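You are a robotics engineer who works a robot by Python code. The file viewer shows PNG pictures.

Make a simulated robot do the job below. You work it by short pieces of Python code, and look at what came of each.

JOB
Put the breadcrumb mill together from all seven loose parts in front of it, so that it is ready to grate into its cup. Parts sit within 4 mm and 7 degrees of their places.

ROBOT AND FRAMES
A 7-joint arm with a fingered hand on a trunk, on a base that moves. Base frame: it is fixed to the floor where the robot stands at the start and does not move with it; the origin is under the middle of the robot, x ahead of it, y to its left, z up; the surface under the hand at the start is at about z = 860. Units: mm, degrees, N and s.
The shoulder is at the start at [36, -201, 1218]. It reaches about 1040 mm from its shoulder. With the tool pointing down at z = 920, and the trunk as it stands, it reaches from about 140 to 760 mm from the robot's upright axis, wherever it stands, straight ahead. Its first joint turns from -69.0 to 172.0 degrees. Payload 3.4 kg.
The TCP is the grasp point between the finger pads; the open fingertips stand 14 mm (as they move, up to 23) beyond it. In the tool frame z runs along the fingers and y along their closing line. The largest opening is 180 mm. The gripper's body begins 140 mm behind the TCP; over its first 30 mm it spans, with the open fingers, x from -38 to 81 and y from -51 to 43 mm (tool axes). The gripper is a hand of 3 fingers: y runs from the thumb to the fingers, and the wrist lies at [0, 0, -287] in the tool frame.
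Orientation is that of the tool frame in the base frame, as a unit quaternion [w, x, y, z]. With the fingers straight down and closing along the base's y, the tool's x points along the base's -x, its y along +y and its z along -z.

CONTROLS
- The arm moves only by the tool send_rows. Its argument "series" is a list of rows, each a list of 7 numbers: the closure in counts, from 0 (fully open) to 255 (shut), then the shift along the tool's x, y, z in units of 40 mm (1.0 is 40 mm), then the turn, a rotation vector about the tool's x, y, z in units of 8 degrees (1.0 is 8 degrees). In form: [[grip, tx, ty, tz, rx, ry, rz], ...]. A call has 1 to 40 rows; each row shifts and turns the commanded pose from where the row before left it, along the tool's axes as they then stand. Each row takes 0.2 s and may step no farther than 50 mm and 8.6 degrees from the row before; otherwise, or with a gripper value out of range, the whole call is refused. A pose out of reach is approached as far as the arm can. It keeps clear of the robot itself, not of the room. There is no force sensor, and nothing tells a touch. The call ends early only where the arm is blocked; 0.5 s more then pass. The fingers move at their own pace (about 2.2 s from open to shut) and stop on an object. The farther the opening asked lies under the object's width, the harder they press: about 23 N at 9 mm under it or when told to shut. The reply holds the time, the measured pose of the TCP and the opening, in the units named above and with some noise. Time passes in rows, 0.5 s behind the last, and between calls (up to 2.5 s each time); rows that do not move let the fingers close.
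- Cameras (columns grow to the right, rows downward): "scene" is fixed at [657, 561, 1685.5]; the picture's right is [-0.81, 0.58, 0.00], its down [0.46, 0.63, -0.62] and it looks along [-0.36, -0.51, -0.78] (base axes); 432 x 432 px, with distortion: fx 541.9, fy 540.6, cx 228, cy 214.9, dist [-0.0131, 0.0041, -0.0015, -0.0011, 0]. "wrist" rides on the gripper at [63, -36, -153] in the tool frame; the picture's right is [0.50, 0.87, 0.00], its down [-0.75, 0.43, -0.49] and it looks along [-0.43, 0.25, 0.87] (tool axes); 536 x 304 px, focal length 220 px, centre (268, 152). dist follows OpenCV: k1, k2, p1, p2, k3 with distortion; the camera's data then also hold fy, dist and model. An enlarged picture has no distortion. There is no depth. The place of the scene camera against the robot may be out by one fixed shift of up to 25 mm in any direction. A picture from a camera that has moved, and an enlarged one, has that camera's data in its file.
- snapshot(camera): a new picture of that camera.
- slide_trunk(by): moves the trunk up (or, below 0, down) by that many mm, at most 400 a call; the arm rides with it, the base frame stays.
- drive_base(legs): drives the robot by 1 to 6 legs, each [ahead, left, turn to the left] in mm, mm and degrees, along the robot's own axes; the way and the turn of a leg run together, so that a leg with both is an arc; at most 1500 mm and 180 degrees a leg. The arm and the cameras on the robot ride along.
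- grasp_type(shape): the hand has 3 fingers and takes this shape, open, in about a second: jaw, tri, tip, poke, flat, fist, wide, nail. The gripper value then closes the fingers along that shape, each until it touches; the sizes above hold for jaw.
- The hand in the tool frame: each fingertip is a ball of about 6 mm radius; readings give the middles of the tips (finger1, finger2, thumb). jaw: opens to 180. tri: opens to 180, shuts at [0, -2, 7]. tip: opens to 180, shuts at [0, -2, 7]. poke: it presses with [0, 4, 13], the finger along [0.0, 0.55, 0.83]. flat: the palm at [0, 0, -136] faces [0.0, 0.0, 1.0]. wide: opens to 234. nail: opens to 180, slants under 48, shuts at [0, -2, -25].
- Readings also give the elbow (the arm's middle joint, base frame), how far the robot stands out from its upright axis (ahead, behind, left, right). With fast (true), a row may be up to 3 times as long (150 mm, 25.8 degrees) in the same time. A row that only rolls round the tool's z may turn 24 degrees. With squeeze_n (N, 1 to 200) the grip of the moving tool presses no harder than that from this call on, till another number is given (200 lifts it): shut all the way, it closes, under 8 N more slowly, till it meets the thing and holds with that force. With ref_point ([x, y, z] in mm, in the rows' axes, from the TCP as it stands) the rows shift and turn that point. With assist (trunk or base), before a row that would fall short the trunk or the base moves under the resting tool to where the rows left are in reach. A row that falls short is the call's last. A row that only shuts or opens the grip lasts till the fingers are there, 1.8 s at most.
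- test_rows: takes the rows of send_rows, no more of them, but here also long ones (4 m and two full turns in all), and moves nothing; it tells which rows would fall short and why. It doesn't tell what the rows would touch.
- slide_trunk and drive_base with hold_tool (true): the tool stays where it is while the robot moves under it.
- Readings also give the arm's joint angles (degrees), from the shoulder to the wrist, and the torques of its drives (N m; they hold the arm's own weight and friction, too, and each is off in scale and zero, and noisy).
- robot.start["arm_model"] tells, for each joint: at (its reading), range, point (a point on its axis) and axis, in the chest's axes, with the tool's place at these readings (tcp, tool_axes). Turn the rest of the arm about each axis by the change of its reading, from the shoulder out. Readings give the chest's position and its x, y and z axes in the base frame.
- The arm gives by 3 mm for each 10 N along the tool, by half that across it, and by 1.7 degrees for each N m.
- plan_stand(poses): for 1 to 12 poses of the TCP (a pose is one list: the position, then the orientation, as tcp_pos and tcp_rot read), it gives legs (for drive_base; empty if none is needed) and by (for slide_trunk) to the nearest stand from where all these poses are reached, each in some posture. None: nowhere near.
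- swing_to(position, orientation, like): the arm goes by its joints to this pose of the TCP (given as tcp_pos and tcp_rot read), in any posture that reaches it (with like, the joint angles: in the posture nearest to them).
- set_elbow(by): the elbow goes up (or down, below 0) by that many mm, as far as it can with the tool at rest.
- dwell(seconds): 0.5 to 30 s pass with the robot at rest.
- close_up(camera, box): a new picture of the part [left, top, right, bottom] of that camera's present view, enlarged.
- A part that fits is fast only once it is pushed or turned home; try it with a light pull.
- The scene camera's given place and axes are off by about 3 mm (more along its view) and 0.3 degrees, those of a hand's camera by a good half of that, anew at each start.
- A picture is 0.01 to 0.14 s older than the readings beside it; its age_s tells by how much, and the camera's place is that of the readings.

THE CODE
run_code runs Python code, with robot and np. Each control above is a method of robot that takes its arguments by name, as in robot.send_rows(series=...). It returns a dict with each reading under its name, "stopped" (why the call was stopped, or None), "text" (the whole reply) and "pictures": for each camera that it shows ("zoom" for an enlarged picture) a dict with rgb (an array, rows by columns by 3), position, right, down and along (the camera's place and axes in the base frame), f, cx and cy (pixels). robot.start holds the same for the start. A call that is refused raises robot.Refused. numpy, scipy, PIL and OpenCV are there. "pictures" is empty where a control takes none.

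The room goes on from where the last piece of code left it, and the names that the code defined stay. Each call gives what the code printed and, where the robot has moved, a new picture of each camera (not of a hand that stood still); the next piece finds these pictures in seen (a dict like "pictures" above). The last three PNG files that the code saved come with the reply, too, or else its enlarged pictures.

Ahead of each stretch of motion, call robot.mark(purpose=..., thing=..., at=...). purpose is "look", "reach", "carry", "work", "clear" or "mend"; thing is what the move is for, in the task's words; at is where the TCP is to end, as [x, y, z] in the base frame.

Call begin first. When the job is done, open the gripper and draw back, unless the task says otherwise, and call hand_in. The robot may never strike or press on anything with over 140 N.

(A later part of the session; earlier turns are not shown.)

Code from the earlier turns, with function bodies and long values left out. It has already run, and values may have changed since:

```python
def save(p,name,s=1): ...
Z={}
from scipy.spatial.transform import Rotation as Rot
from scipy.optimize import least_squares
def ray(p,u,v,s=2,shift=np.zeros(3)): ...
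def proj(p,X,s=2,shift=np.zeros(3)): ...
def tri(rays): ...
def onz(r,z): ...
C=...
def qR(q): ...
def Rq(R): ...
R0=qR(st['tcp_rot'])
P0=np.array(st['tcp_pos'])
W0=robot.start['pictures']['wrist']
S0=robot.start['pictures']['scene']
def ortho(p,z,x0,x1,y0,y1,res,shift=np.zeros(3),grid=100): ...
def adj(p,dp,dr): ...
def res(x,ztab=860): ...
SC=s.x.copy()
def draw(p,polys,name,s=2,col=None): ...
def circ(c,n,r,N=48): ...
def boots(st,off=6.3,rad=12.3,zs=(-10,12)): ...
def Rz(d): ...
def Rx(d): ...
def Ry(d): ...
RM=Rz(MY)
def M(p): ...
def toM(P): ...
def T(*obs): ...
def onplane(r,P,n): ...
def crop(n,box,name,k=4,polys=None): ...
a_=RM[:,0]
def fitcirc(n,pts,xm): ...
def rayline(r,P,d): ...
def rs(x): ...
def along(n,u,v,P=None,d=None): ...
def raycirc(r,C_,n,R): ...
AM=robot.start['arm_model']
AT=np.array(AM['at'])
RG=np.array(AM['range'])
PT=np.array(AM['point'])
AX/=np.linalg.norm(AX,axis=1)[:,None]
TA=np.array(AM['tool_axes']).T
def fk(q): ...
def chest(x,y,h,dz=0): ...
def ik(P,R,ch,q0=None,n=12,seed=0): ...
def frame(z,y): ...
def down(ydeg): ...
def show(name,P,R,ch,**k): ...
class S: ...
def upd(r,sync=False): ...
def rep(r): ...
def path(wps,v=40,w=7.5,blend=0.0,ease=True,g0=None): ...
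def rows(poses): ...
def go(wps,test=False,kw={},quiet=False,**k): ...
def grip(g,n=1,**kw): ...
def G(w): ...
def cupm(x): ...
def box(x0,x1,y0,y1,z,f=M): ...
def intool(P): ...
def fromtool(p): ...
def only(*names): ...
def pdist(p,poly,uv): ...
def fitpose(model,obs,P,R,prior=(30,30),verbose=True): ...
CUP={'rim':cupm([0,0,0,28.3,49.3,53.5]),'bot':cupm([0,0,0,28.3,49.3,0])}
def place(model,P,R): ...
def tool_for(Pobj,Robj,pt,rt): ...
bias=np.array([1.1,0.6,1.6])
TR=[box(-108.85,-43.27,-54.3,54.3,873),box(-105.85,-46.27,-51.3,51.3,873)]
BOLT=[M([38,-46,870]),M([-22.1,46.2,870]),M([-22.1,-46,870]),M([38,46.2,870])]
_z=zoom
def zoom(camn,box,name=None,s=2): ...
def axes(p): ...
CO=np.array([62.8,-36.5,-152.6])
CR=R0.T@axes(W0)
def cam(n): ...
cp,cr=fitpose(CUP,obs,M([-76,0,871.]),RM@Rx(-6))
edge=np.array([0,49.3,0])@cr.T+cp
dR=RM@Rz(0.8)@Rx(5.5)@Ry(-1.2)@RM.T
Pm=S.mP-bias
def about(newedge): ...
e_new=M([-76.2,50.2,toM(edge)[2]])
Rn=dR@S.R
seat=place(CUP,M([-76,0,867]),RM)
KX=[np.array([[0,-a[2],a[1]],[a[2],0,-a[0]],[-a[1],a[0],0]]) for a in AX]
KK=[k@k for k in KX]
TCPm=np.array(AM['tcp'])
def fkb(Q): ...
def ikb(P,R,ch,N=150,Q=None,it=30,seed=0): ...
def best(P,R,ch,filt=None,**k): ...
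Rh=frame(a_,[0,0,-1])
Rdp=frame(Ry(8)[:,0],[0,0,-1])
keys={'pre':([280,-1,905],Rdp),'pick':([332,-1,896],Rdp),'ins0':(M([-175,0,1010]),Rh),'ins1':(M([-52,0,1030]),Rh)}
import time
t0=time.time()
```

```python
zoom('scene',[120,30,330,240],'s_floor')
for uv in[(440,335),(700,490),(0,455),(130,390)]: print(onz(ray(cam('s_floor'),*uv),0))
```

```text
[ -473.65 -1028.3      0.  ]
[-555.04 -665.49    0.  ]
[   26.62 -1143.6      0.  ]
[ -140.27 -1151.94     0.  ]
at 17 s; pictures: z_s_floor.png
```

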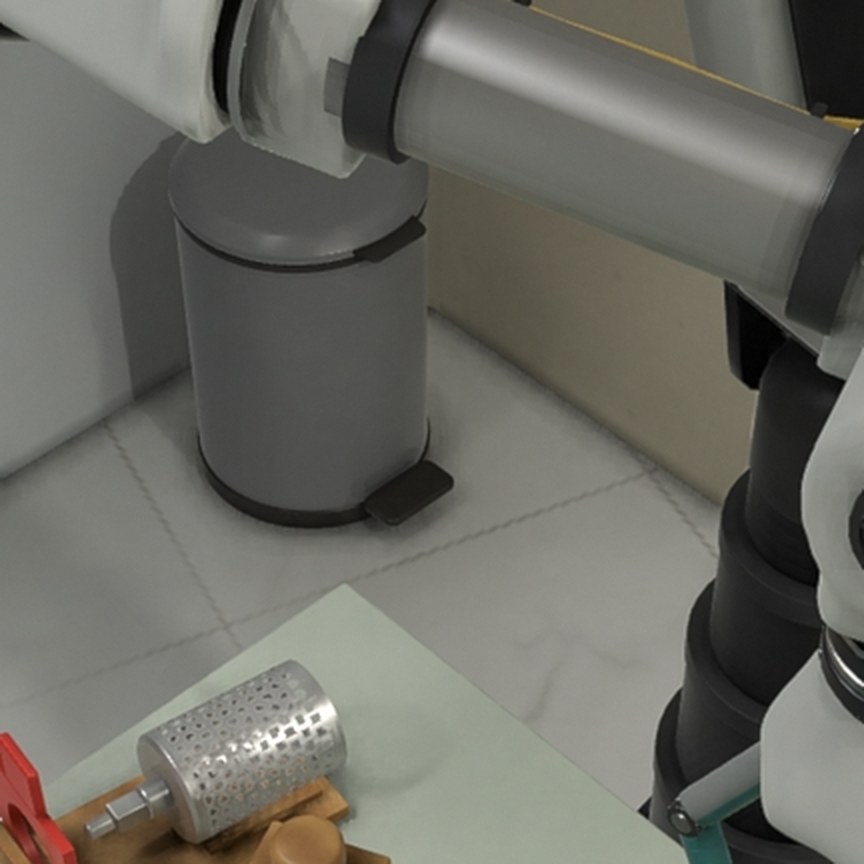

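```python
robot.mark(purpose='reach',thing='drum',at=[331,-1,896])
r=robot.drive_base(legs=[[-275,10,10]]);upd(r,True);rep(r);print(r['text'])
def curch(): return np.array(S.last['chest position']),np.array(S.last['chest axes']).T
Rdp=frame(Ry(8)[:,0],[0,0,-1])
ps=go([([90,230,985],None,None),([255,-1,925],Rdp,G(76))],test=True)
ps=go([([255,-1,925],Rdp,G(76))],test=True)
RdpB=Rdp@Rz(-120);RdpC=Rdp@Rz(120)
for Rr in(Rdp,RdpB,RdpC):
    print('cam',Rr@CO,'angle',np.degrees(Rot.from_matrix(Rr@S.R.T).magnitude()))
    go([([255,-1,925],Rr,G(76))],test=True)
```

```text
t 19.2 stop None tcp [-44.6, 320.2, 976.8] err [0. 0. 0.] [0. 0. 0.] w 49.1 
  tips [[26.8, 14.8, 7.1], [-26.6, 14.8, 7.8], [-0.6, -31.2, 7.4]] 
  q [107.2, -16.1, -90.2, 105.0, 102.1, -82.8, 16.3] elb [104.9, -10.3, 1301.0] tq [17.23, 1.98, 8.62, -1.79, -0.75, 0.05, 0.02]
time: 19.2
tcp_pos: [-44.6, 320.2, 976.8]
tcp_rot: [0.0, -0.209, 0.978, -0.002]
width: 49.1
shape: jaw
fingertips: [[26.8, 14.8, 7.1], [-26.6, 14.8, 7.8], [-0.6, -31.2, 7.4]]
joint angles: [107.2, -16.1, -90.2, 105.0, 102.1, -82.8, 16.3]
joint torques: [17.23, 1.98, 8.62, -1.79, -0.75, 0.05, 0.02]
elbow: [104.9, -10.3, 1301.0]
trunk travel left (down, up): [-322.0, 220.0]
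robot x, y, heading: [-284.0, -14.8, 9.7]
stands out: [469.0, 272.0, 349.0, 274.0]
chest position: [-264.0, -13.1, 1215.5]
chest axes: [[0.9831, 0.1741, -0.0567], [-0.1744, 0.9847, 0.0002], [0.0559, 0.0096, 0.9984]]
20 would fall short: row 18, 19, 20 (row 18: joint 3, 6 at its end (1 is at the shoulder); short by 11.0 mm and 4.0 degrees; another posture of the arm reaches the last pose; with assist the robot looks for a place from which the rows are in reach)
fingertips at the last pose, as now bent (base frame): [[261.0, -27.0, 907.0], [261.0, 27.0, 907.0], [268.0, 0.0, 953.0]]
16 would fall short: row 14, 15, 16 (row 14: joint 3, 6 at its end (1 is at the shoulder); short by 15.0 mm and 3.0 degrees; another posture of the arm reaches the last pose; with assist the robot looks for a place from which the rows are in reach)
fingertips at the last pose, as now bent (base frame): [[260.0, -27.0, 907.0], [260.0, 27.0, 907.0], [268.0, 0.0, 953.0]]
cam [-146.04  -62.8    57.38] angle 101.25953808759016
16 would fall short: row 14, 15, 16 (row 14: joint 3, 6 at its end (1 is at the shoulder); short by 15.0 mm and 3.0 degrees; another posture of the arm reaches the last pose; with assist the robot looks for a place from which the rows are in reach)
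fingertips at the last pose, as now bent (base frame): [[260.0, -27.0, 907.0], [260.0, 27.0, 907.0], [268.0, 0.0, 953.0]]
cam [-146.09   63.01   57.02] angle 175.71262500239433
25 would fall short: row 11, 12, 13, 14, 15, 16 (row 11: joint 3, 4 at its end (1 is at the shoulder); short by 19.0 mm and 8.0 degrees; another posture of the arm reaches the last pose; with assist the robot looks for a place from which the rows are in reach)
fingertips at the last pose, as now bent (base frame): [[267.0, 1.0, 953.0], [260.0, -26.0, 906.0], [261.0, 27.0, 907.0]]
cam [-161.22   -0.21  -50.69] angle 95.59783016437521
15 would fall short: row 13, 14, 15 (row 13: joint 3, 6 at its end (1 is at the shoulder); short by 26.0 mm and 6.0 degrees; another posture of the arm reaches the last pose; with assist the robot looks for a place from which the rows are in reach)
fingertips at the last pose, as now bent (base frame): [[260.0, 27.0, 907.0], [267.0, 0.0, 953.0], [261.0, -26.0, 907.0]]
at 19 s; pictures: scene, wrist
```

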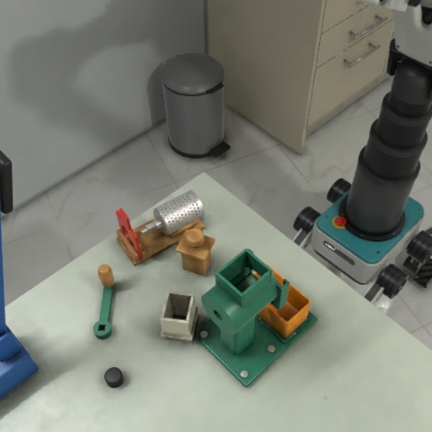

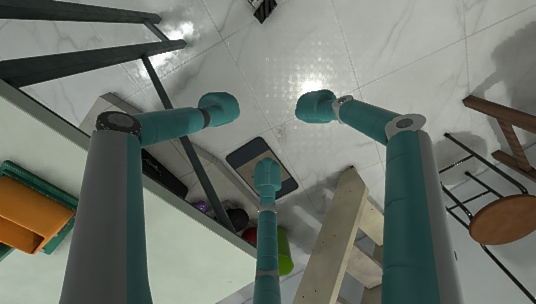

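```python
zoom('wrist',[0,0,320,270],'w_legs')
q0=np.array(S.last['joint angles']);ch=curch()
Ppre=np.array([262,-1,915.])
for nm,Rr in(('A',Rdp),('B',RdpB)):
  Q,m,pts=ikb(Ppre,Rr,ch,N=300)
  o=np.argsort(Q[:,0]);seenq=[]
  for i in o:
    if m[i]>12 and not any(np.abs(Q[i]-s_).max()<18 for s_ in seenq):
        seenq.append(Q[i]);
        L=q0+np.linspace(0,1,21)[:,None]*(Q[i]-q0);p,r_,pp,_=fkb(L);p=p@ch[1].T+ch[0]
        print(nm,Q[i].round(),round(m[i]),'elb',pts[i,3].round(),'dq',np.abs(Q[i]-q0).max().round(),'path',p[[4,8,12,16,18]].round().tolist())
```

```text
A [ -18.  -10.  -28.  118.  -75.  -35. -125.] 13 elb [-334. -144.  854.] dq 177.0 path [[-66.0, 472.0, 1050.0], [44.0, 510.0, 1157.0], [226.0, 398.0, 1151.0], [315.0, 190.0, 1032.0], [303.0, 85.0, 968.0]]
A [  -7.    8.  -40.  118.  -70.  -55. -115.] 26 elb [-253. -245.  833.] dq 172.0 path [[-13.0, 439.0, 1018.0], [102.0, 465.0, 1065.0], [244.0, 365.0, 1044.0], [308.0, 179.0, 969.0], [297.0, 82.0, 936.0]]
A [  10.   24.  -61.  119.  -61.  -77. -103.] 25 elb [-131. -327.  857.] dq 163.0 path [[42.0, 395.0, 986.0], [159.0, 393.0, 986.0], [265.0, 300.0, 957.0], [305.0, 148.0, 921.0], [293.0, 68.0, 912.0]]
A [ 31.  33. -84. 120. -51. -94. -90.] 21 elb [ -22. -357.  914.] dq 153.0 path [[80.0, 354.0, 965.0], [198.0, 327.0, 946.0], [280.0, 240.0, 920.0], [304.0, 118.0, 904.0], [291.0, 56.0, 906.0]]
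B [-17.  -9. -28. 118. -75. -37. 116.] 14 elb [-330. -150.  852.] dq 177.0 path [[-63.0, 470.0, 1048.0], [48.0, 508.0, 1151.0], [227.0, 397.0, 1144.0], [315.0, 190.0, 1028.0], [302.0, 85.0, 966.0]]
B [ -2.  14. -46. 118. -67. -63. 129.] 26 elb [-214. -278.  835.] dq 169.0 path [[7.0, 425.0, 1006.0], [122.0, 442.0, 1035.0], [251.0, 345.0, 1010.0], [306.0, 170.0, 949.0], [295.0, 78.0, 926.0]]
B [ 15.  27. -66. 119. -59. -82. 141.] 25 elb [-102. -339.  869.] dq 161.0 path [[53.0, 385.0, 980.0], [170.0, 376.0, 973.0], [269.0, 284.0, 944.0], [304.0, 140.0, 914.0], [292.0, 65.0, 909.0]]
B [ 33.  33. -87. 120. -50. -96. 152.] 19 elb [ -11. -358.  922.] dq 152.0 path [[83.0, 350.0, 963.0], [202.0, 320.0, 943.0], [282.0, 234.0, 918.0], [304.0, 115.0, 904.0], [290.0, 55.0, 906.0]]
at 19 s; pictures: z_w_legs.png
```

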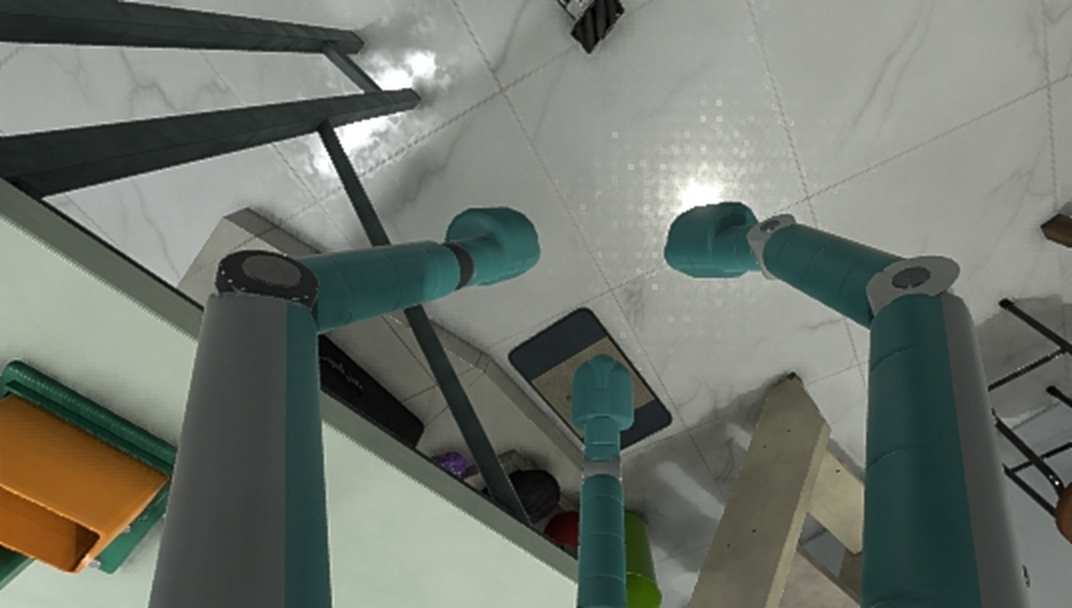

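```python
for uv in[(362,42),(418,97)]: print('foot',onz(ray(cam('w_legs'),*uv),0))
Psw=np.array([205,-1,950.]);Rsw=frame(Ry(16)[:,0],[0,0,-1])
Q,m,pts=ikb(Psw,Rsw,ch,N=400)
k=(Q[:,5]<0)&(m>10);Q,m,pts=Q[k],m[k],pts[k]
seenq=[]
for i in np.argsort(Q[:,0]):
    if not any(np.abs(Q[i]-s_).max()<10 for s_ in seenq):
        seenq.append(Q[i]);L=q0+np.linspace(0,1,21)[:,None]*(Q[i]-q0);p,r_,pp,_=fkb(L);p=p@ch[1].T+ch[0]
        print(Q[i].round(),round(m[i]),'elb',pts[i,3].round(),'wr',pts[i,5].round(),'path',p[[4,8,12,16,18]].round().tolist())
```

```text
foot [275.42 -42.68   0.  ]
foot [257.64  88.95   0.  ]
[ -19.   -8.  -40.  131.  -66.  -55. -140.] 13 elb [-342. -155.  855.] wr [ -71.   -1. 1029.] path [[-77.0, 441.0, 1014.0], [-15.0, 487.0, 1099.0], [130.0, 411.0, 1116.0], [232.0, 223.0, 1034.0], [234.0, 108.0, 985.0]]
[ -11.    2.  -46.  131.  -64.  -66. -133.] 13 elb [-288. -209.  836.] wr [ -71.   -1. 1029.] path [[-46.0, 425.0, 1002.0], [25.0, 461.0, 1056.0], [148.0, 387.0, 1061.0], [230.0, 211.0, 1001.0], [231.0, 103.0, 968.0]]
[  -1.   12.  -55.  131.  -61.  -79. -125.] 13 elb [-213. -264.  833.] wr [ -71.   -1. 1029.] path [[-10.0, 402.0, 987.0], [68.0, 423.0, 1012.0], [170.0, 350.0, 1006.0], [230.0, 190.0, 969.0], [229.0, 94.0, 953.0]]
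[  10.   20.  -65.  132.  -56.  -91. -116.] 12 elb [-137. -303.  849.] wr [ -71.   -1. 1029.] path [[19.0, 379.0, 975.0], [104.0, 383.0, 979.0], [189.0, 310.0, 968.0], [232.0, 168.0, 948.0], [227.0, 83.0, 944.0]]
[  23.   27.  -78.  133.  -50. -101. -107.] 11 elb [ -61. -327.  881.] wr [ -71.   -1. 1029.] path [[46.0, 355.0, 965.0], [135.0, 342.0, 955.0], [205.0, 269.0, 943.0], [234.0, 145.0, 936.0], [227.0, 72.0, 939.0]]
at 19 s; pictures: none, as the robot has not moved
```

```python
r=robot.swing_to(position=list(Psw),orientation=Rq(Rsw),like=[-5,8,-51,131,-62,-74,-128]);upd(r,True);rep(r)
Rdp=frame(Ry(7)[:,0],[0,0,-1])
Ppre=np.array([292,-1.3,902.])
ps=go([(Ppre,Rdp,G(70))],test=True,v=30)
```

```text
t 25.6 stop None tcp [205.8, -1.3, 949.8] err [0. 0. 0.] [0. 0. 0.] w 49.6 
  tips [[26.8, 14.8, 7.1], [-26.6, 14.8, 7.8], [-0.6, -31.2, 7.4]] 
  q [111.5, -6.1, -133.1, 135.1, -140.4, 115.2, 158.6] elb [139.9, -79.1, 1309.1] tq [16.7, 0.79, 3.42, 1.11, 0.23, 0.76, -0.02]
5 every row is in reach
fingertips at the last pose, as now bent (base frame): [[296.0, -28.0, 886.0], [296.0, 26.0, 886.0], [303.0, -1.0, 932.0]]
at 26 s; pictures: scene, wrist
```

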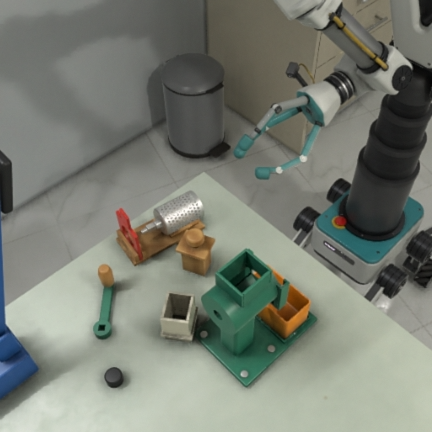

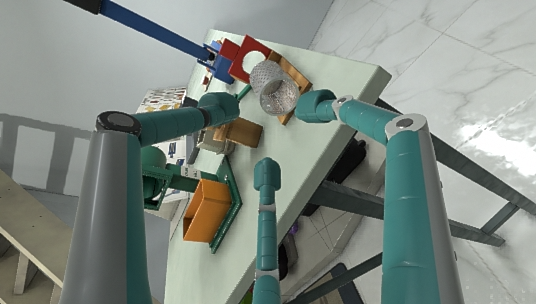

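```python
Pg=np.array([333,-1.3,896.]);ch=curch()
seq=[(Ppre,Rdp,G(70)),(Pg,Rdp,G(70)),(Pg+[-5,0,60],Rdp,255),([250,40,1010],Rdp,255),(M([-180,0,1010]),Rh,255),(M([-70,0,1010]),Rh,255),(M([-50,0,1035]),Rh,255)]
for k in range(2,len(seq)+1):
    print(k,end=' ');go(seq[:k],test=True,v=45)
for nm,(P,R) in dict(now=(S.P,S.R),pre=(Ppre,Rdp),pick=(Pg,Rdp),ins0=(M([-180,0,1010]),Rh),ins1=(M([-70,0,1010]),Rh)).items():
    Q,m,pts=ikb(P,R,ch,N=500);k=Q[:,5]>0;Q,m,pts=Q[k],m[k],pts[k];seenq=[];print(nm)
    for i in np.argsort(-pts[:,3,2]):
        if not any(np.abs(Q[i]-s_).max()<20 for s_ in seenq):
            seenq.append(Q[i]);print('   ',Q[i].round(),round(m[i]),'elb',pts[i,3].round())
```

```text
2 5 every row is in reach
fingertips at the last pose, as now bent (base frame): [[337.0, -28.0, 880.0], [337.0, 26.0, 880.0], [344.0, -1.0, 926.0]]
3 6 every row is in reach
fingertips at the last pose, as now bent (base frame): [[332.0, -28.0, 940.0], [332.0, 26.0, 940.0], [339.0, -1.0, 986.0]]
4 9 every row is in reach
fingertips at the last pose, as now bent (base frame): [[254.0, 13.0, 995.0], [255.0, 67.0, 995.0], [261.0, 40.0, 1040.0]]
5 13 every row is in reach
fingertips at the last pose, as now bent (base frame): [[248.0, 204.0, 995.0], [240.0, 257.0, 995.0], [245.0, 231.0, 1041.0]]
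6 15 every row is in reach
fingertips at the last pose, as now bent (base frame): [[357.0, 220.0, 995.0], [349.0, 273.0, 995.0], [354.0, 247.0, 1041.0]]
7 16 every row is in reach
fingertips at the last pose, as now bent (base frame): [[377.0, 223.0, 1020.0], [369.0, 276.0, 1020.0], [374.0, 250.0, 1066.0]]
now
    [ 120.  -18. -140.  134. -131.  104.  172.] 0 elb [  91.  -11. 1349.]
pre
    [ 103.   -4. -144.  120. -157.  113.  154.] 2 elb [ 157.  -99. 1250.]
    [  75.   28. -111.  128.  162.  114.  106.] 1 elb [ 143. -305. 1087.]
    [ 54.  35. -89. 131. 147. 104.  88.] 11 elb [  76. -355.  998.]
    [ 29.  34. -65. 132. 137.  90.  72.] 12 elb [ -20. -366.  913.]
    [-20. -23.  -5. 129. 159.  22.  -3.] 0 elb [-345.  -76.  872.]
    [ 10.  25. -44. 133. 132.  74.  59.] 11 elb [-124. -334.  855.]
    [-15. -10. -14. 132. 140.  34.  23.] 12 elb [-314. -151.  842.]
    [ -6.   8. -27. 133. 132.  53.  43.] 11 elb [-237. -253.  827.]
pick
    [ 103.    1. -144.  116. -162.  107.  150.] 2 elb [ 164. -126. 1249.]
    [  77.   29. -110.  123.  164.  107.  108.] 0 elb [ 145. -310. 1098.]
    [ 57.  35. -89. 125. 151.  99.  91.] 13 elb [  88. -355. 1014.]
    [ 38.  35. -69. 126. 143.  90.  78.] 18 elb [  21. -366.  944.]
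    [ 18.  27. -47. 127. 137.  75.  63.] 17 elb [ -75. -342.  874.]
    [-13. -23.  -1. 123. 161.  22.  -5.] 0 elb [-303.  -71.  861.]
    [-10. -12. -10. 126. 145.  33.  19.] 11 elb [-279. -136.  837.]
    [ -1.   7. -24. 127. 135.  51.  42.] 17 elb [-206. -243.  825.]
ins0
    [ 112.  -23. -125.  106. -148.  112.  139.] 0 elb [  86.   21. 1300.]
    [ 64.   3. -91. 118. 148. 114.  78.] 1 elb [ 120. -138. 1023.]
    [ 43.   4. -76. 120. 131.  99.  61.] 16 elb [  37. -158.  918.]
    [ -9. -23. -42. 122. 110.  41.  31.] 0 elb [-290.  -49.  867.]
    [ 23.  -2. -62. 121. 120.  80.  49.] 21 elb [ -79. -143.  853.]
ins1
    [ 111.  -19. -131.   94. -153.   96.  136.] 4 elb [ 104.   -4. 1301.]
    [ 78.   4. -96. 102. 164. 101.  93.] 0 elb [ 153. -137. 1103.]
    [ 56.   6. -75. 106. 145.  91.  72.] 19 elb [  98. -160.  983.]
    [ 34.  -1. -55. 108. 131.  74.  55.] 22 elb [  -7. -136.  890.]
    [  9. -23. -32. 109. 120.  42.  32.] 0 elb [-179.  -34.  867.]
at 26 s; pictures: scene, wrist
```

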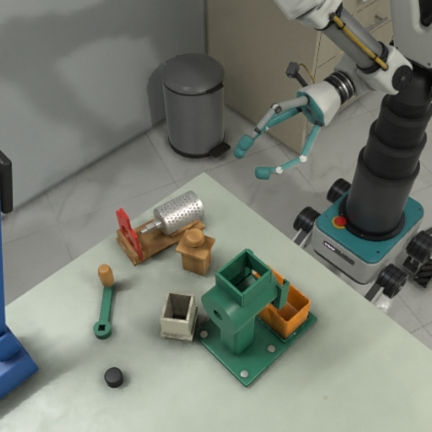

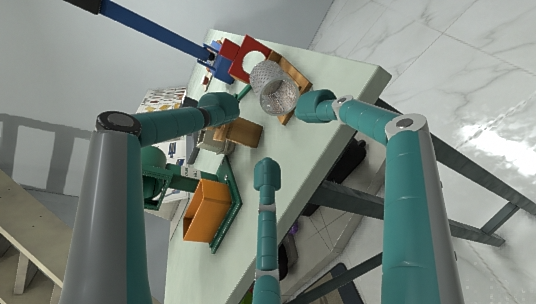

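```python
Rdp=frame(Ry(12)[:,0],[0,0,-1]);Pg=np.array([333,-1.3,896.5]);Ppre=Pg+[-30,0,3]
r=go([(Ppre,Rdp,G(68))],v=30)
zoom('wrist',[190,20,370,190],'w7');zoom('scene',[140,160,240,260],'s7')
def drum(P,d): return [circ(P+d*t,d,r_) for t,r_ in[(0,26.5),(0,24),(76,26.5),(88,8),(117.5,4)]]
DP=np.array([329.2,-1.3,894.5]);dd=np.array([1.,0,0])
def tipsW(): return [fromtool(t) for t in S.last['fingertips']]
draw(cam('w7'),drum(DP,dd)+tipsW(),'a.png');draw(cam('s7'),drum(DP,dd)+tipsW(),'b.png')
print('cam off',S.mR.T@(Z['w7']['position']-S.mP),tipsW())
```

```text
t 27.9 stop None tcp [302.1, -1.6, 899.2] err [-0.9 -0.3 -0.3] [ 0.15  0.22 -0.19] w 67.5 
  tips [[35.3, 19.9, 6.6], [-35.1, 19.6, 6.5], [0.2, -41.2, 7.3]] 
  q [111.1, -4.5, -143.6, 122.8, -150.3, 104.5, 156.7] elb [148.0, -91.5, 1284.9] tq [18.35, 0.06, 2.68, 0.13, 0.18, 0.74, -0.07]
cam off [  63.79  -36.23 -151.91] [array([304.22, -36.85, 878.26]), array([304.42,  33.55, 878.76]), array([317.96,  -1.96, 937.92])]
at 28 s; pictures: scene, wrist, z_s7.png, a.png, b.png
```

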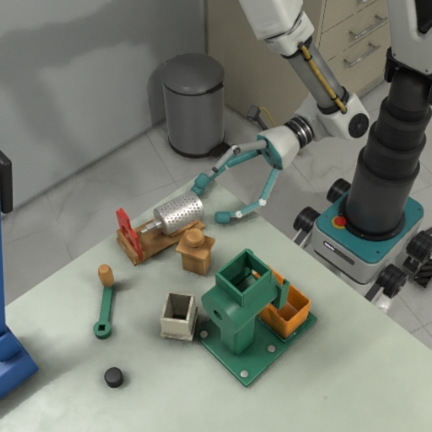

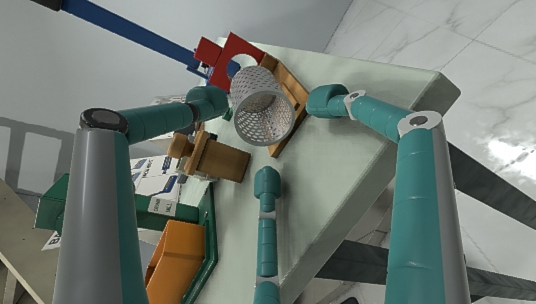

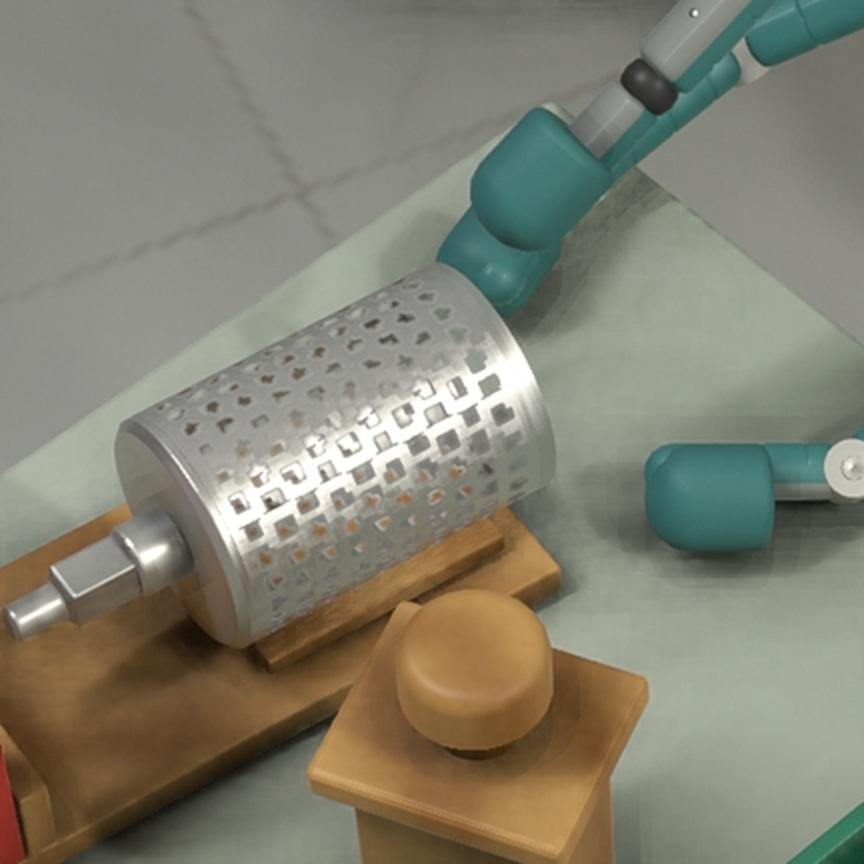

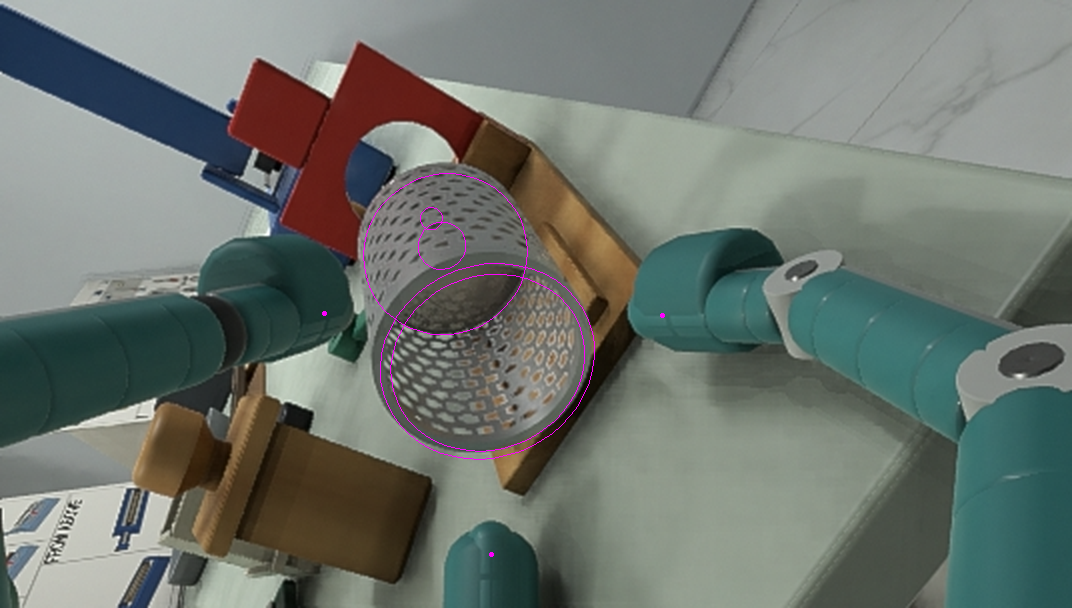

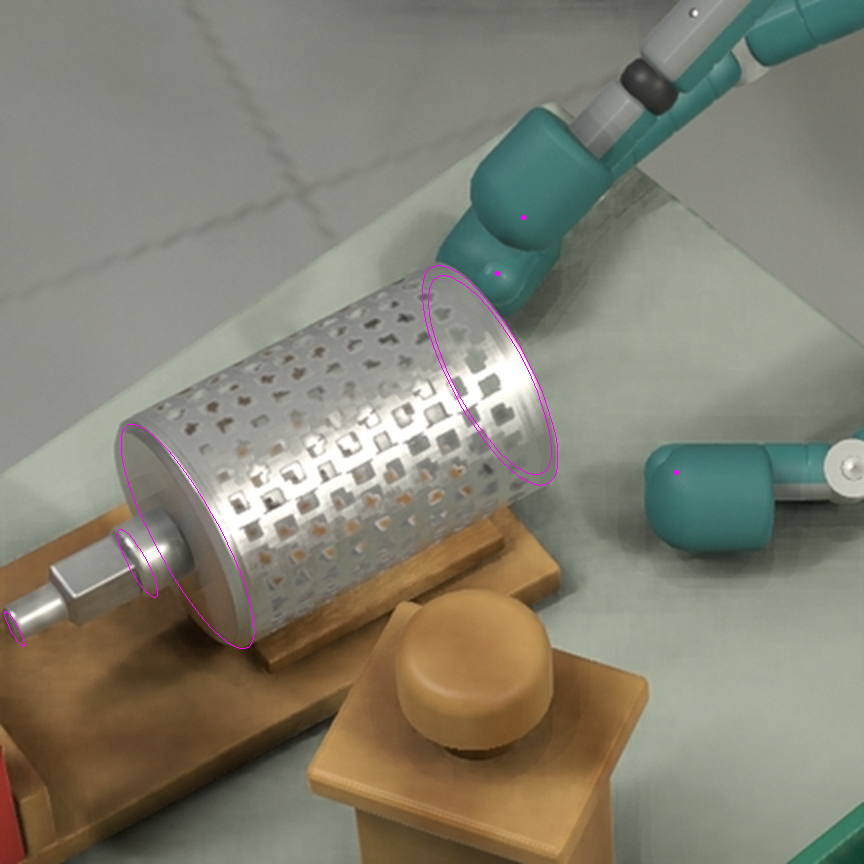

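```python
zoom('wrist',[185,25,305,115],'w7a');zoom('wrist',[160,115,290,200],'w7b');zoom('wrist',[20,160,230,304],'w7c')
```

```text
at 28 s; pictures: z_w7a.png, z_w7b.png, z_w7c.png
```

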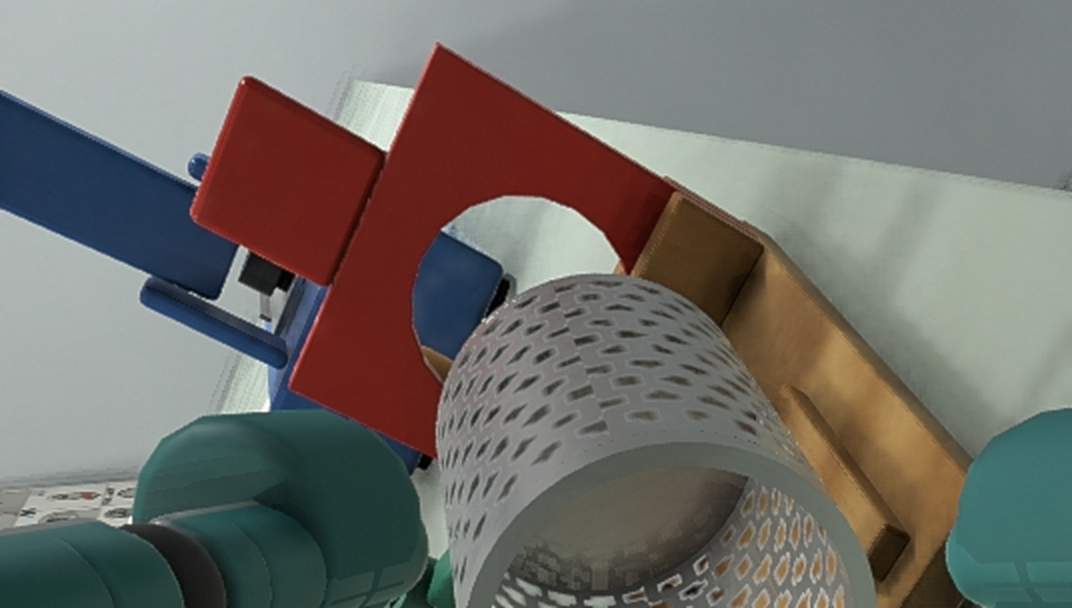

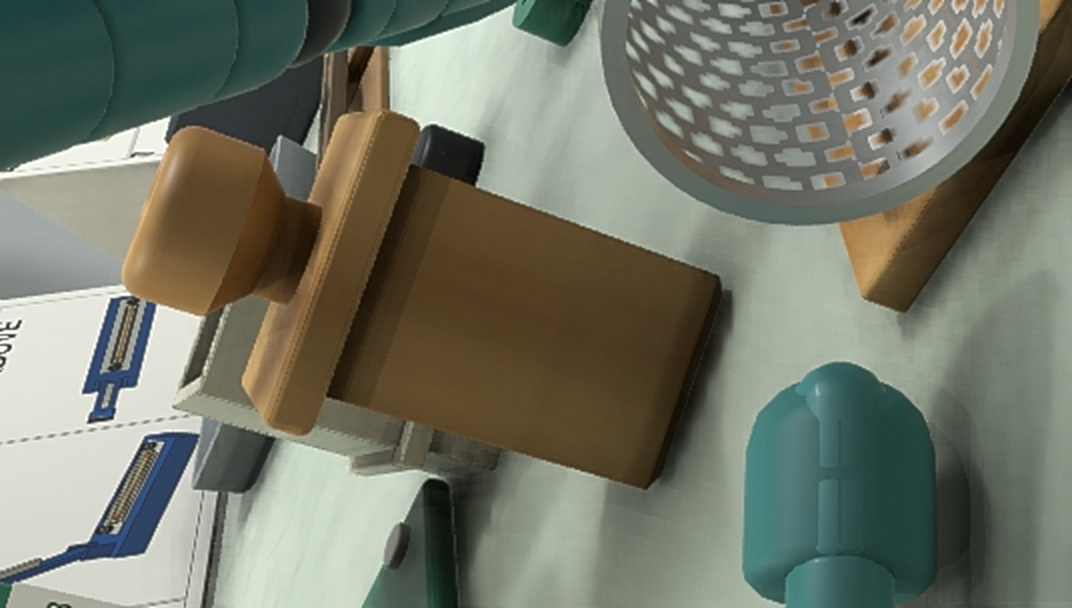

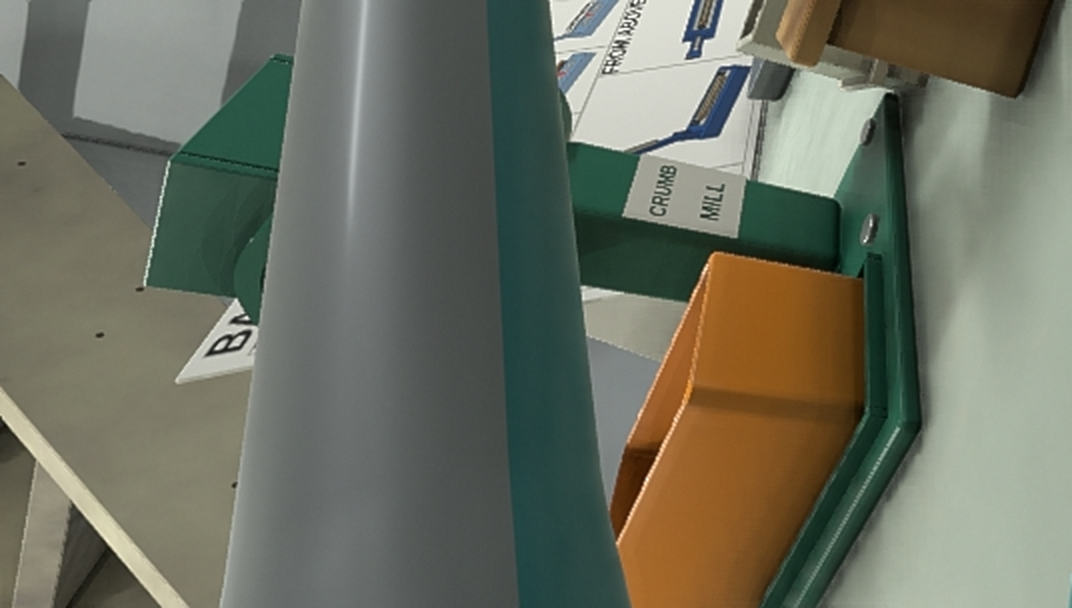

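```python
zoom('scene',[160,215,232,287],'s_push');crop('w1_drum',[0,300,600,608],'c4',4);crop('w1_drum',[640,200,1072,608],'c5',4)
only('z_s_push.png','c4.png','c5.png')
```

```text
at 28 s; pictures: z_s_push.png, c4.png, c5.png
```

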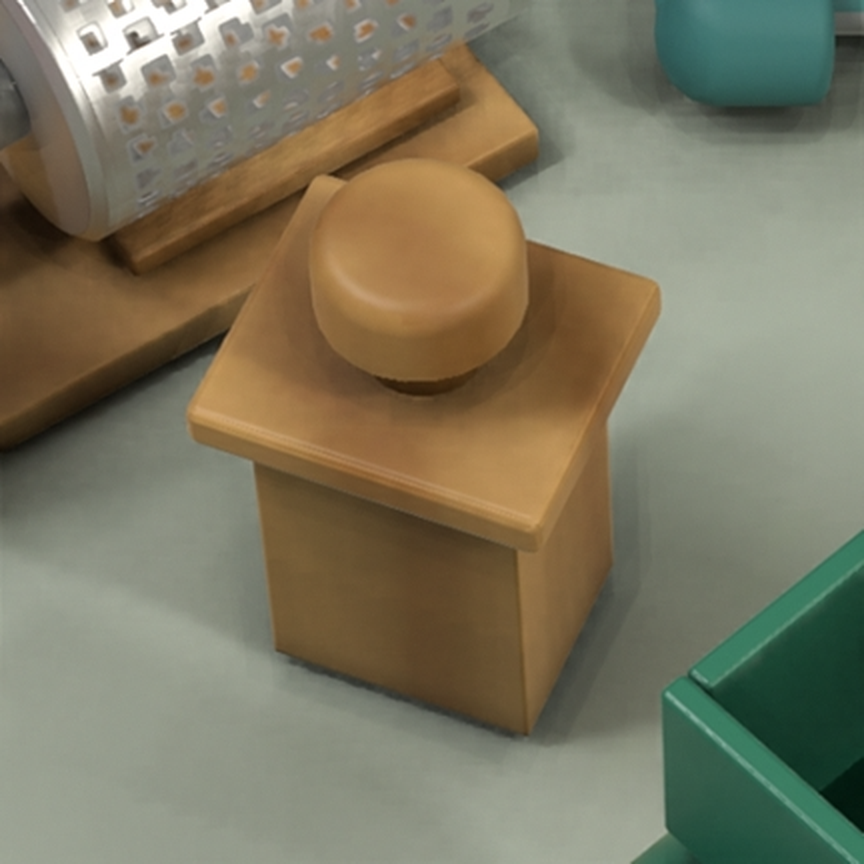

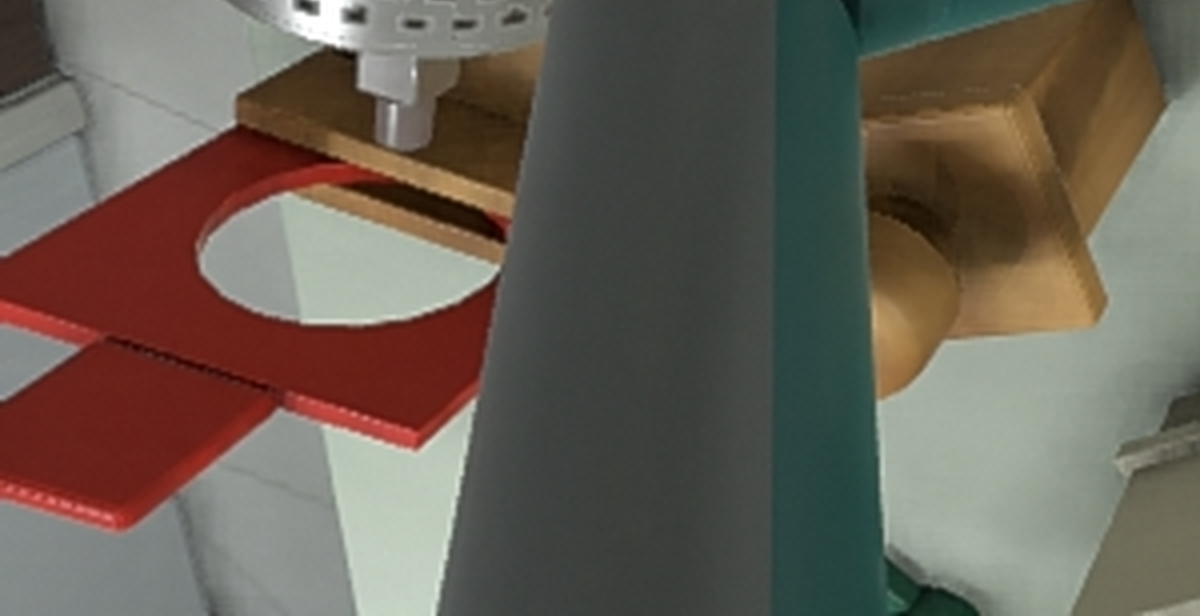

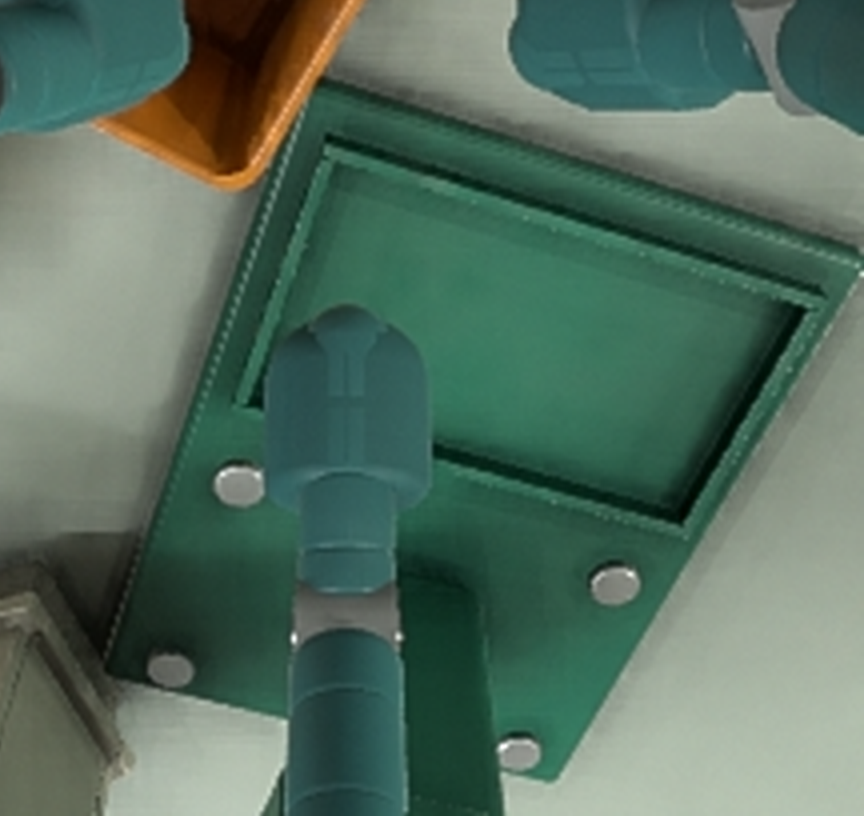

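```python
GR={}  # wrist view groups
def addgrp(g,p,mP,mR): GR[g]=dict(pos=p['position'].copy(),ax=axes(p),mP=np.array(mP,float),mR=mR,d=np.zeros(6))
def orth(A):
    u,_,v=np.linalg.svd(A);return u@v
addgrp('w0',W0,P0,R0)
addgrp('w1',Z['w1_drum'],[286.7,176.7,958.7],orth(axes(Z['w1_drum'])@CR.T))
for g,n in(('w5','w5_mill'),('w6','w6'),('w7','w7')): addgrp(g,Z[n],Z[n]['mP'],Z[n]['mR'])
for n,p in Z.items():
    if np.linalg.norm(p['position']-[657,561,1685])<30: p['grp']='sc'
    else:
        for g,v in GR.items():
            if np.linalg.norm(v['pos']-p['position'])<0.01: p['grp']=g
CN=np.array([62.7,-36.4,-153.0]);MT=np.zeros(6)
CRm=orth(sum(v['mR'].T@v['ax'] for g,v in GR.items() if g!='w1'))
def gpose(g,SC_,MT_,d):
    if g=='sc': return S0['position']+SC_[:3],Rot.from_rotvec(np.radians(SC_[3:])).as_matrix()@orth(axes(S0))
    v=GR[g];Rt=v['mR'];ax=orth(v['ax']+Rt@CRm)
    pos=0.5*(v['mP']+Rt@CN)+0.5*v['pos']+Rt@MT_[:3]+d[:3]
    return pos,Rot.from_rotvec(np.radians(Rt@MT_[3:]+d[3:])).as_matrix()@ax
def cam(n):
    p=Z[n] if isinstance(n,str) else n
    if 'grp' not in p: return p
    g=p['grp'];pos,ax=gpose(g,SC,MT,None if g=='sc' else GR[g]['d']);q=dict(p);q['position']=pos;q['right'],q['down'],q['along']=ax.T;return q
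def zoom(camn,box,name=None,s=2):
    p=_z(camn,box,name,s)
    if camn=='scene': p['grp']='sc'
    else:
        g='t%.1f'%S.last['time']
        for k,v in GR.items():
            if np.linalg.norm(v['pos']-p['position'])<0.01: g=k
        if g not in GR: addgrp(g,p,S.mP,S.mR)
        p['grp']=g
    return p
L={'gTLm':[('s_gate',391,435),('w7a',289,387),('c4',420,432),('w_f3',703,490)],
'gTRm':[('s_gate',161,120),('w7a',437,42)],
'gTLp':[('s_gate',360,447),('c4',417,450),('w_f3',701,507)],
'rack':[('s_push',538,160),('w7b',905,312),('wc',584,166),('w1_drum',402,123)],
'pb2':[('s_push',612,566),('w7b',648,489)],
'pb':[('s_push',526,736),('c4',1168,102),('wc',739,428)],
'bolt1':[('s_hop',706,710),('w_top',342,153),('c5',170,669),('w7b',394,545)],
'bolt3':[('w_tray',324,399),('c5',239,485),('w7c',868,230)],
'bolt2':[('w_top',741,75),('c5',615,585),('s4',256,701)],
'bolt4':[('c',342,768),('c5',519,753),('w5_mill',663,248)],
'so1':[('s_top',392,31),('w_top',402,272),('w7c',170,156)],'so2':[('s_top',648,241),('w_top',657,358),('w7c',144,286)],
'so3':[('s_top',356,492),('w_top',556,600)],'so4':[('s_top',100,264),('w_top',313,517),('w7c',275,54)],
'st1':[('a',848,787),('wb',773,371),('w5_mill',995,227),('w6',621,348)],'st2':[('s_cap',205,241),('w_small',549,479)],
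'tr1':[('c',725,442),('w_tray',784,238),('c5',826,298)],'tr2':[('c',571,589),('w_tray',688,463),('c5',686,538)],'tr3':[('w_tray',400,76),('c5',327,143),('w5a',325,88)],
'g1':[('c2',343,368),('c1',1005,688)],'g2':[('c2',528,203),('c1',1083,512)]}
for k in('hopA','hopB','hopC','hopD','hub','knob','cap','push'): L[k]=list(C[k])
def BA(sp=0.7,verbose=True):
    global SC,MT,LM
    gs=sorted({Z[o[0]]['grp'] for v in L.values() for o in v}-{'sc'});ks=list(L)
    X0=np.array([T(*L[k])[0] for k in ks]);x0=np.r_[SC,MT,np.concatenate([GR[g]['d'] for g in gs]),X0.ravel()];ng=len(gs)
    ob=[(i,Z[n]['grp'],(u/2-Z[n]['cx'])/Z[n]['f'],(v/2-Z[n]['cy'])/Z[n]['f'],Z[n]['f'],k,n) for i,k in enumerate(ks) for n,u,v in L[k]]
    def f(x):
        D=x[12:12+6*ng].reshape(-1,6);X=x[12+6*ng:].reshape(-1,3)
        ps={g:gpose(g,x[:6],x[6:12],D[j]) for j,g in enumerate(gs)};ps['sc']=gpose('sc',x[:6],None,None);r=[]
        for i,g,a,b,ff,_,_ in ob:
            c=(X[i]-ps[g][0])@ps[g][1];sg=np.hypot(0.3,0.6*c[2]/ff);r+=[(c[0]-a*c[2])/sg,(c[1]-b*c[2])/sg]
        return np.r_[r,x[:3]/20,x[3:6]/0.3,x[6:9]/1.2,x[9:12]/0.15,(D/[sp,sp,sp,.08,.08,.08]).ravel()]
    s=least_squares(f,x0,loss='soft_l1');x=s.x;SC=x[:6];MT=x[6:12];LM=dict(zip(ks,x[12+6*ng:].reshape(-1,3)))
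    sd=np.sqrt(np.diag(np.linalg.inv(s.jac.T@s.jac)))
    for j,g in enumerate(gs): GR[g]['d']=x[12+6*j:18+6*j]
    if verbose:
        print('SC',SC,sd[:6],'\nMT',MT,sd[6:12])
        for g in gs:
            v=GR[g];pos=gpose(g,SC,MT,v['d'])[0]-v['mR']@MT[:3];print(g,v['d'],'vs tcp',pos-v['mP']-v['mR']@CN,'vs cam',pos-v['pos'])
        r=s.fun[:2*len(ob)].reshape(-1,2);print('rms',np.sqrt((r**2).mean()),[(o[5],o[6],e.round(1).tolist()) for o,e in zip(ob,r) if np.abs(e).max()>1.8])
BA()
for k,v in LM.items(): print(k,v,toM(v))
```

```text
SC [  1.95  -4.35 -16.01   0.02   0.11   0.06] [2.69 2.48 2.32 0.12 0.15 0.13] 
MT [-0.08  0.56 -0.49  0.13 -0.03 -0.02] [0.91 1.04 1.06 0.12 0.1  0.12]
w0 [ 0.43  0.02  0.06 -0.01 -0.05  0.02] vs tcp [ 0.98  0.07 -0.52] vs cam [-0.12 -0.03  0.63]
w1 [-0.62 -0.31  0.53 -0.02  0.01 -0.01] vs tcp [-1.13 -0.15 -0.1 ] vs cam [-0.11 -0.48  1.16]
w5 [-0.19  0.34  0.17  0.02 -0.    0.  ] vs tcp [-0.28  0.34  1.21] vs cam [-0.1   0.34 -0.86]
w6 [ 0.05 -0.32 -0.16 -0.02  0.   -0.01] vs tcp [0.78 0.04 0.5 ] vs cam [-0.67 -0.67 -0.81]
w7 [ 0.24  0.28 -0.65 -0.    0.   -0.02] vs tcp [ 0.76 -0.27 -0.85] vs cam [-0.27  0.82 -0.45]
rms 0.47499198519363883 [('rack', 'wc', [2.2, 0.3]), ('hopC', 'w_top', [2.0, -0.2])]
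gTLm [467.09  30.9  938.82] [  17.85 -230.    938.82]
gTRm [466.08 -38.59 938.86] [   6.69 -298.6   938.86]
gTLp [471.83  30.99 939.24] [  22.54 -230.61  939.24]
rack [334.98  31.96 861.3 ] [-112.7  -209.66  861.3 ]
pb2 [369.59 103.03 863.73] [ -68.07 -144.4   863.73]
pb [396.36 120.31 863.35] [ -39.06 -131.22  863.35]
bolt1 [460.45 215.18 871.45] [ 38.19 -46.73 871.45]
bolt3 [401.39 206.83 870.9 ] [-21.45 -46.37 870.9 ]
bolt2 [387.74 297.66 871.62] [-21.69  45.49 871.62]
bolt4 [446.78 306.08 871.72] [ 37.94  45.19 871.72]
so1 [ 392.28  227.1  1068.96] [ -27.5   -24.99 1068.96]
so2 [ 384.35  275.83 1068.69] [ -28.23   24.39 1068.69]
so3 [ 440.67  284.47 1069.09] [  28.75   24.7  1069.09]
so4 [ 447.7   235.11 1068.69] [  28.49  -25.15 1068.69]
st1 [366.98 404.92 860.81] [-26.56 154.63 860.81]
st2 [622.43 149.   862.83] [ 188.77 -135.86  862.83]
tr1 [300.72 292.95 874.02] [-108.47   53.54  874.02]
tr2 [365.79 302.47 874.94] [-42.7   53.45 874.94]
tr3 [315.99 186.52 874.12] [-108.9   -53.98  874.12]
g1 [ 376.42  290.01 1030.8 ] [ -34.     39.57 1030.8 ]
g2 [ 360.51  287.63 1030.34] [ -50.09   39.54 1030.34]
hopA [480.34 145.73 931.29] [  47.72 -118.34  931.29]
hopB [449.15 176.05 931.89] [ 21.3  -83.79 931.89]
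hopC [484.42 212.4  931.73] [ 61.5  -52.98 931.73]
hopD [515.26 182.51 931.39] [ 87.64 -87.06 931.39]
hub [588.89 112.71 877.1 ] [ 150.28 -166.87  877.1 ]
knob [540.18  41.77 918.84] [  91.73 -229.93  918.84]
cap [611.77 195.09 880.11] [184.96 -88.71 880.11]
push [393.85  95.25 954.65] [ -45.21 -155.64  954.65]
at 28 s; pictures: none, as the robot has not moved
```

```python
from scipy import ndimage as ndi
def snap(n,uvs,k=4.0):
    p=Z[n]
    if '_g' not in p:
        im=p['rgb'].astype(float);p['_g']=[np.stack([ndi.gaussian_filter(im[...,c],1.0,order=o) for c in range(3)],-1) for o in((0,1),(1,0))]
    gx,gy=p['_g'];out=[]
    def samp(A,U): return np.stack([ndi.map_coordinates(A[...,c],[U[...,1]/2-.5,U[...,0]/2-.5],order=3 if False else 1,mode='nearest') for c in range(3)],-1)
    for uv in uvs:
        uv=np.array(uv,float);g=np.stack(np.meshgrid(np.arange(-6,7,2),np.arange(-6,7,2)),-1)+uv
        a,b=samp(gx,g),samp(gy,g);J=np.array([[(a*a).sum(),(a*b).sum()],[(a*b).sum(),(b*b).sum()]]);nn=np.linalg.eigh(J)[1][:,1];tt=np.array([-nn[1],nn[0]])
        s_=np.arange(-k,k+.01,.25);U=uv+s_[:,None,None]*nn+np.arange(-6,7,2)[None,:,None]*tt
        m=np.linalg.norm((samp(gx,U)*nn[0]+samp(gy,U)*nn[1]).mean(1),axis=-1);w=np.clip(m-0.8*m.max(),0,None)
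        out.append(tuple(uv+nn*(w@s_)/w.sum()))
    return out
def sn(obs,k=4.0): return [(n,key,snap(n,uvs,k)) for n,key,uvs in obs]
sil=[(n,*uv) for n,uvs in [('s_drum',[(215,336),(410,235),(610,131),(765,450)]),('wc',[(379,76),(342,208),(538,160),(490,305)]),('w1_drum',[(95,80),(97,260)]),('w7a',[(740,357),(790,440),(446,530)])] for uv in snap(n,uvs)]
rimo=[(n,*uv) for n,uvs in [('s_drum',[(655,130),(700,170),(755,252),(786,335),(795,400)]),('w7a',[(690,441),(600,465),(530,512),(800,470),(850,535)]),('w7b',[(601,35),(615,110),(660,175),(740,218),(810,225),(900,203),(980,148),(1030,65)]),('w1_drum',[(105,38),(140,32),(260,58),(315,82)])] for uv in snap(n,uvs)]
def rs(x):
    P=x[:3];d=(Rz(x[3])@Ry(x[5]))[:,0];R=x[4]
    return [rayline(ray(cam(n),u,v),P,d)-R for n,u,v in sil]+[raycirc(ray(cam(n),u,v),P,d,R) for n,u,v in rimo]
s=least_squares(rs,[329,-1,896,0,26.5,0]);print(s.x,np.round(s.fun,1))
DP=s.x[:3];dd=(Rz(s.x[3])@Ry(s.x[5]))[:,0];DR=s.x[4]
print('tip',along('s_drum',39,624))
```

```text
[329.32  -2.5  895.74  -0.4   26.96  -0.72] [ 0.   0.2  0.4 -0.  -0.2 -0.3  0.1  0.3  0.2  0.1  0.2  0.1 -0.6  0.3  0.1  0.2  0.1  0.  -0.  -0.1 -0.2 -0.1 -0.3  0.2 -0.1 -0.1 -0.1 -0.   0.1
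  0.1  0.1  0.1 -0.2 -0.6 -0.1]
tip (np.float64(117.05887244061115), np.float64(0.21195206951488604))
at 28 s; pictures: none, as the robot has not moved
```

```python
Pg=np.array([334,-2.0,898.2])
r=go([(Pg,Rdp,G(66))],v=15)
r=grip(255)
print(tipsW())
zoom('wrist',[190,20,370,190],'w8');zoom('scene',[140,160,240,260],'s8')
def drum(P,d): return [circ(P+d*t,d,r_) for t,r_ in[(0,27),(76,27),(88,8),(117.2,4)]]
draw(cam('w8'),drum(DP,dd)+tipsW(),'a.png');draw(cam('s8'),drum(DP,dd)+tipsW(),'b.png');only('a.png','b.png')
```

```text
t 29.1 stop None tcp [333.5, -4.2, 897.1] err [-0.5 -2.2 -1.1] [ 0.04  0.11 -0.18] w 66.6 
  tips [[34.6, 19.5, 7.7], [-35.1, 19.6, 6.5], [0.0, -40.5, 8.5]] 
  q [111.9, -2.6, -145.0, 119.8, -152.4, 100.0, 154.8] elb [153.9, -103.2, 1285.7] tq [19.77, 0.54, 3.28, -0.32, -0.1, 0.68, -0.07]
t 30.5 stop None tcp [334.3, -3.7, 896.9] err [ 0.3 -1.7 -1.3] [ 0.15 -0.   -0.19] w 49.8 
  tips [[25.0, 14.7, 7.2], [-29.3, 16.8, 6.9], [0.2, -27.8, 5.8]] 
  q [111.9, -2.6, -145.0, 119.7, -152.5, 100.1, 154.9] elb [153.9, -103.2, 1285.7] tq [17.77, -0.19, 2.9, 0.57, 0.21, 0.11, 0.0]
[array([338.2 , -28.67, 880.96]), array([337.65,  25.64, 879.11]), array([345.75,  -4.01, 922.89])]
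at 31 s; pictures: scene, wrist, z_s8.png, a.png, b.png
```

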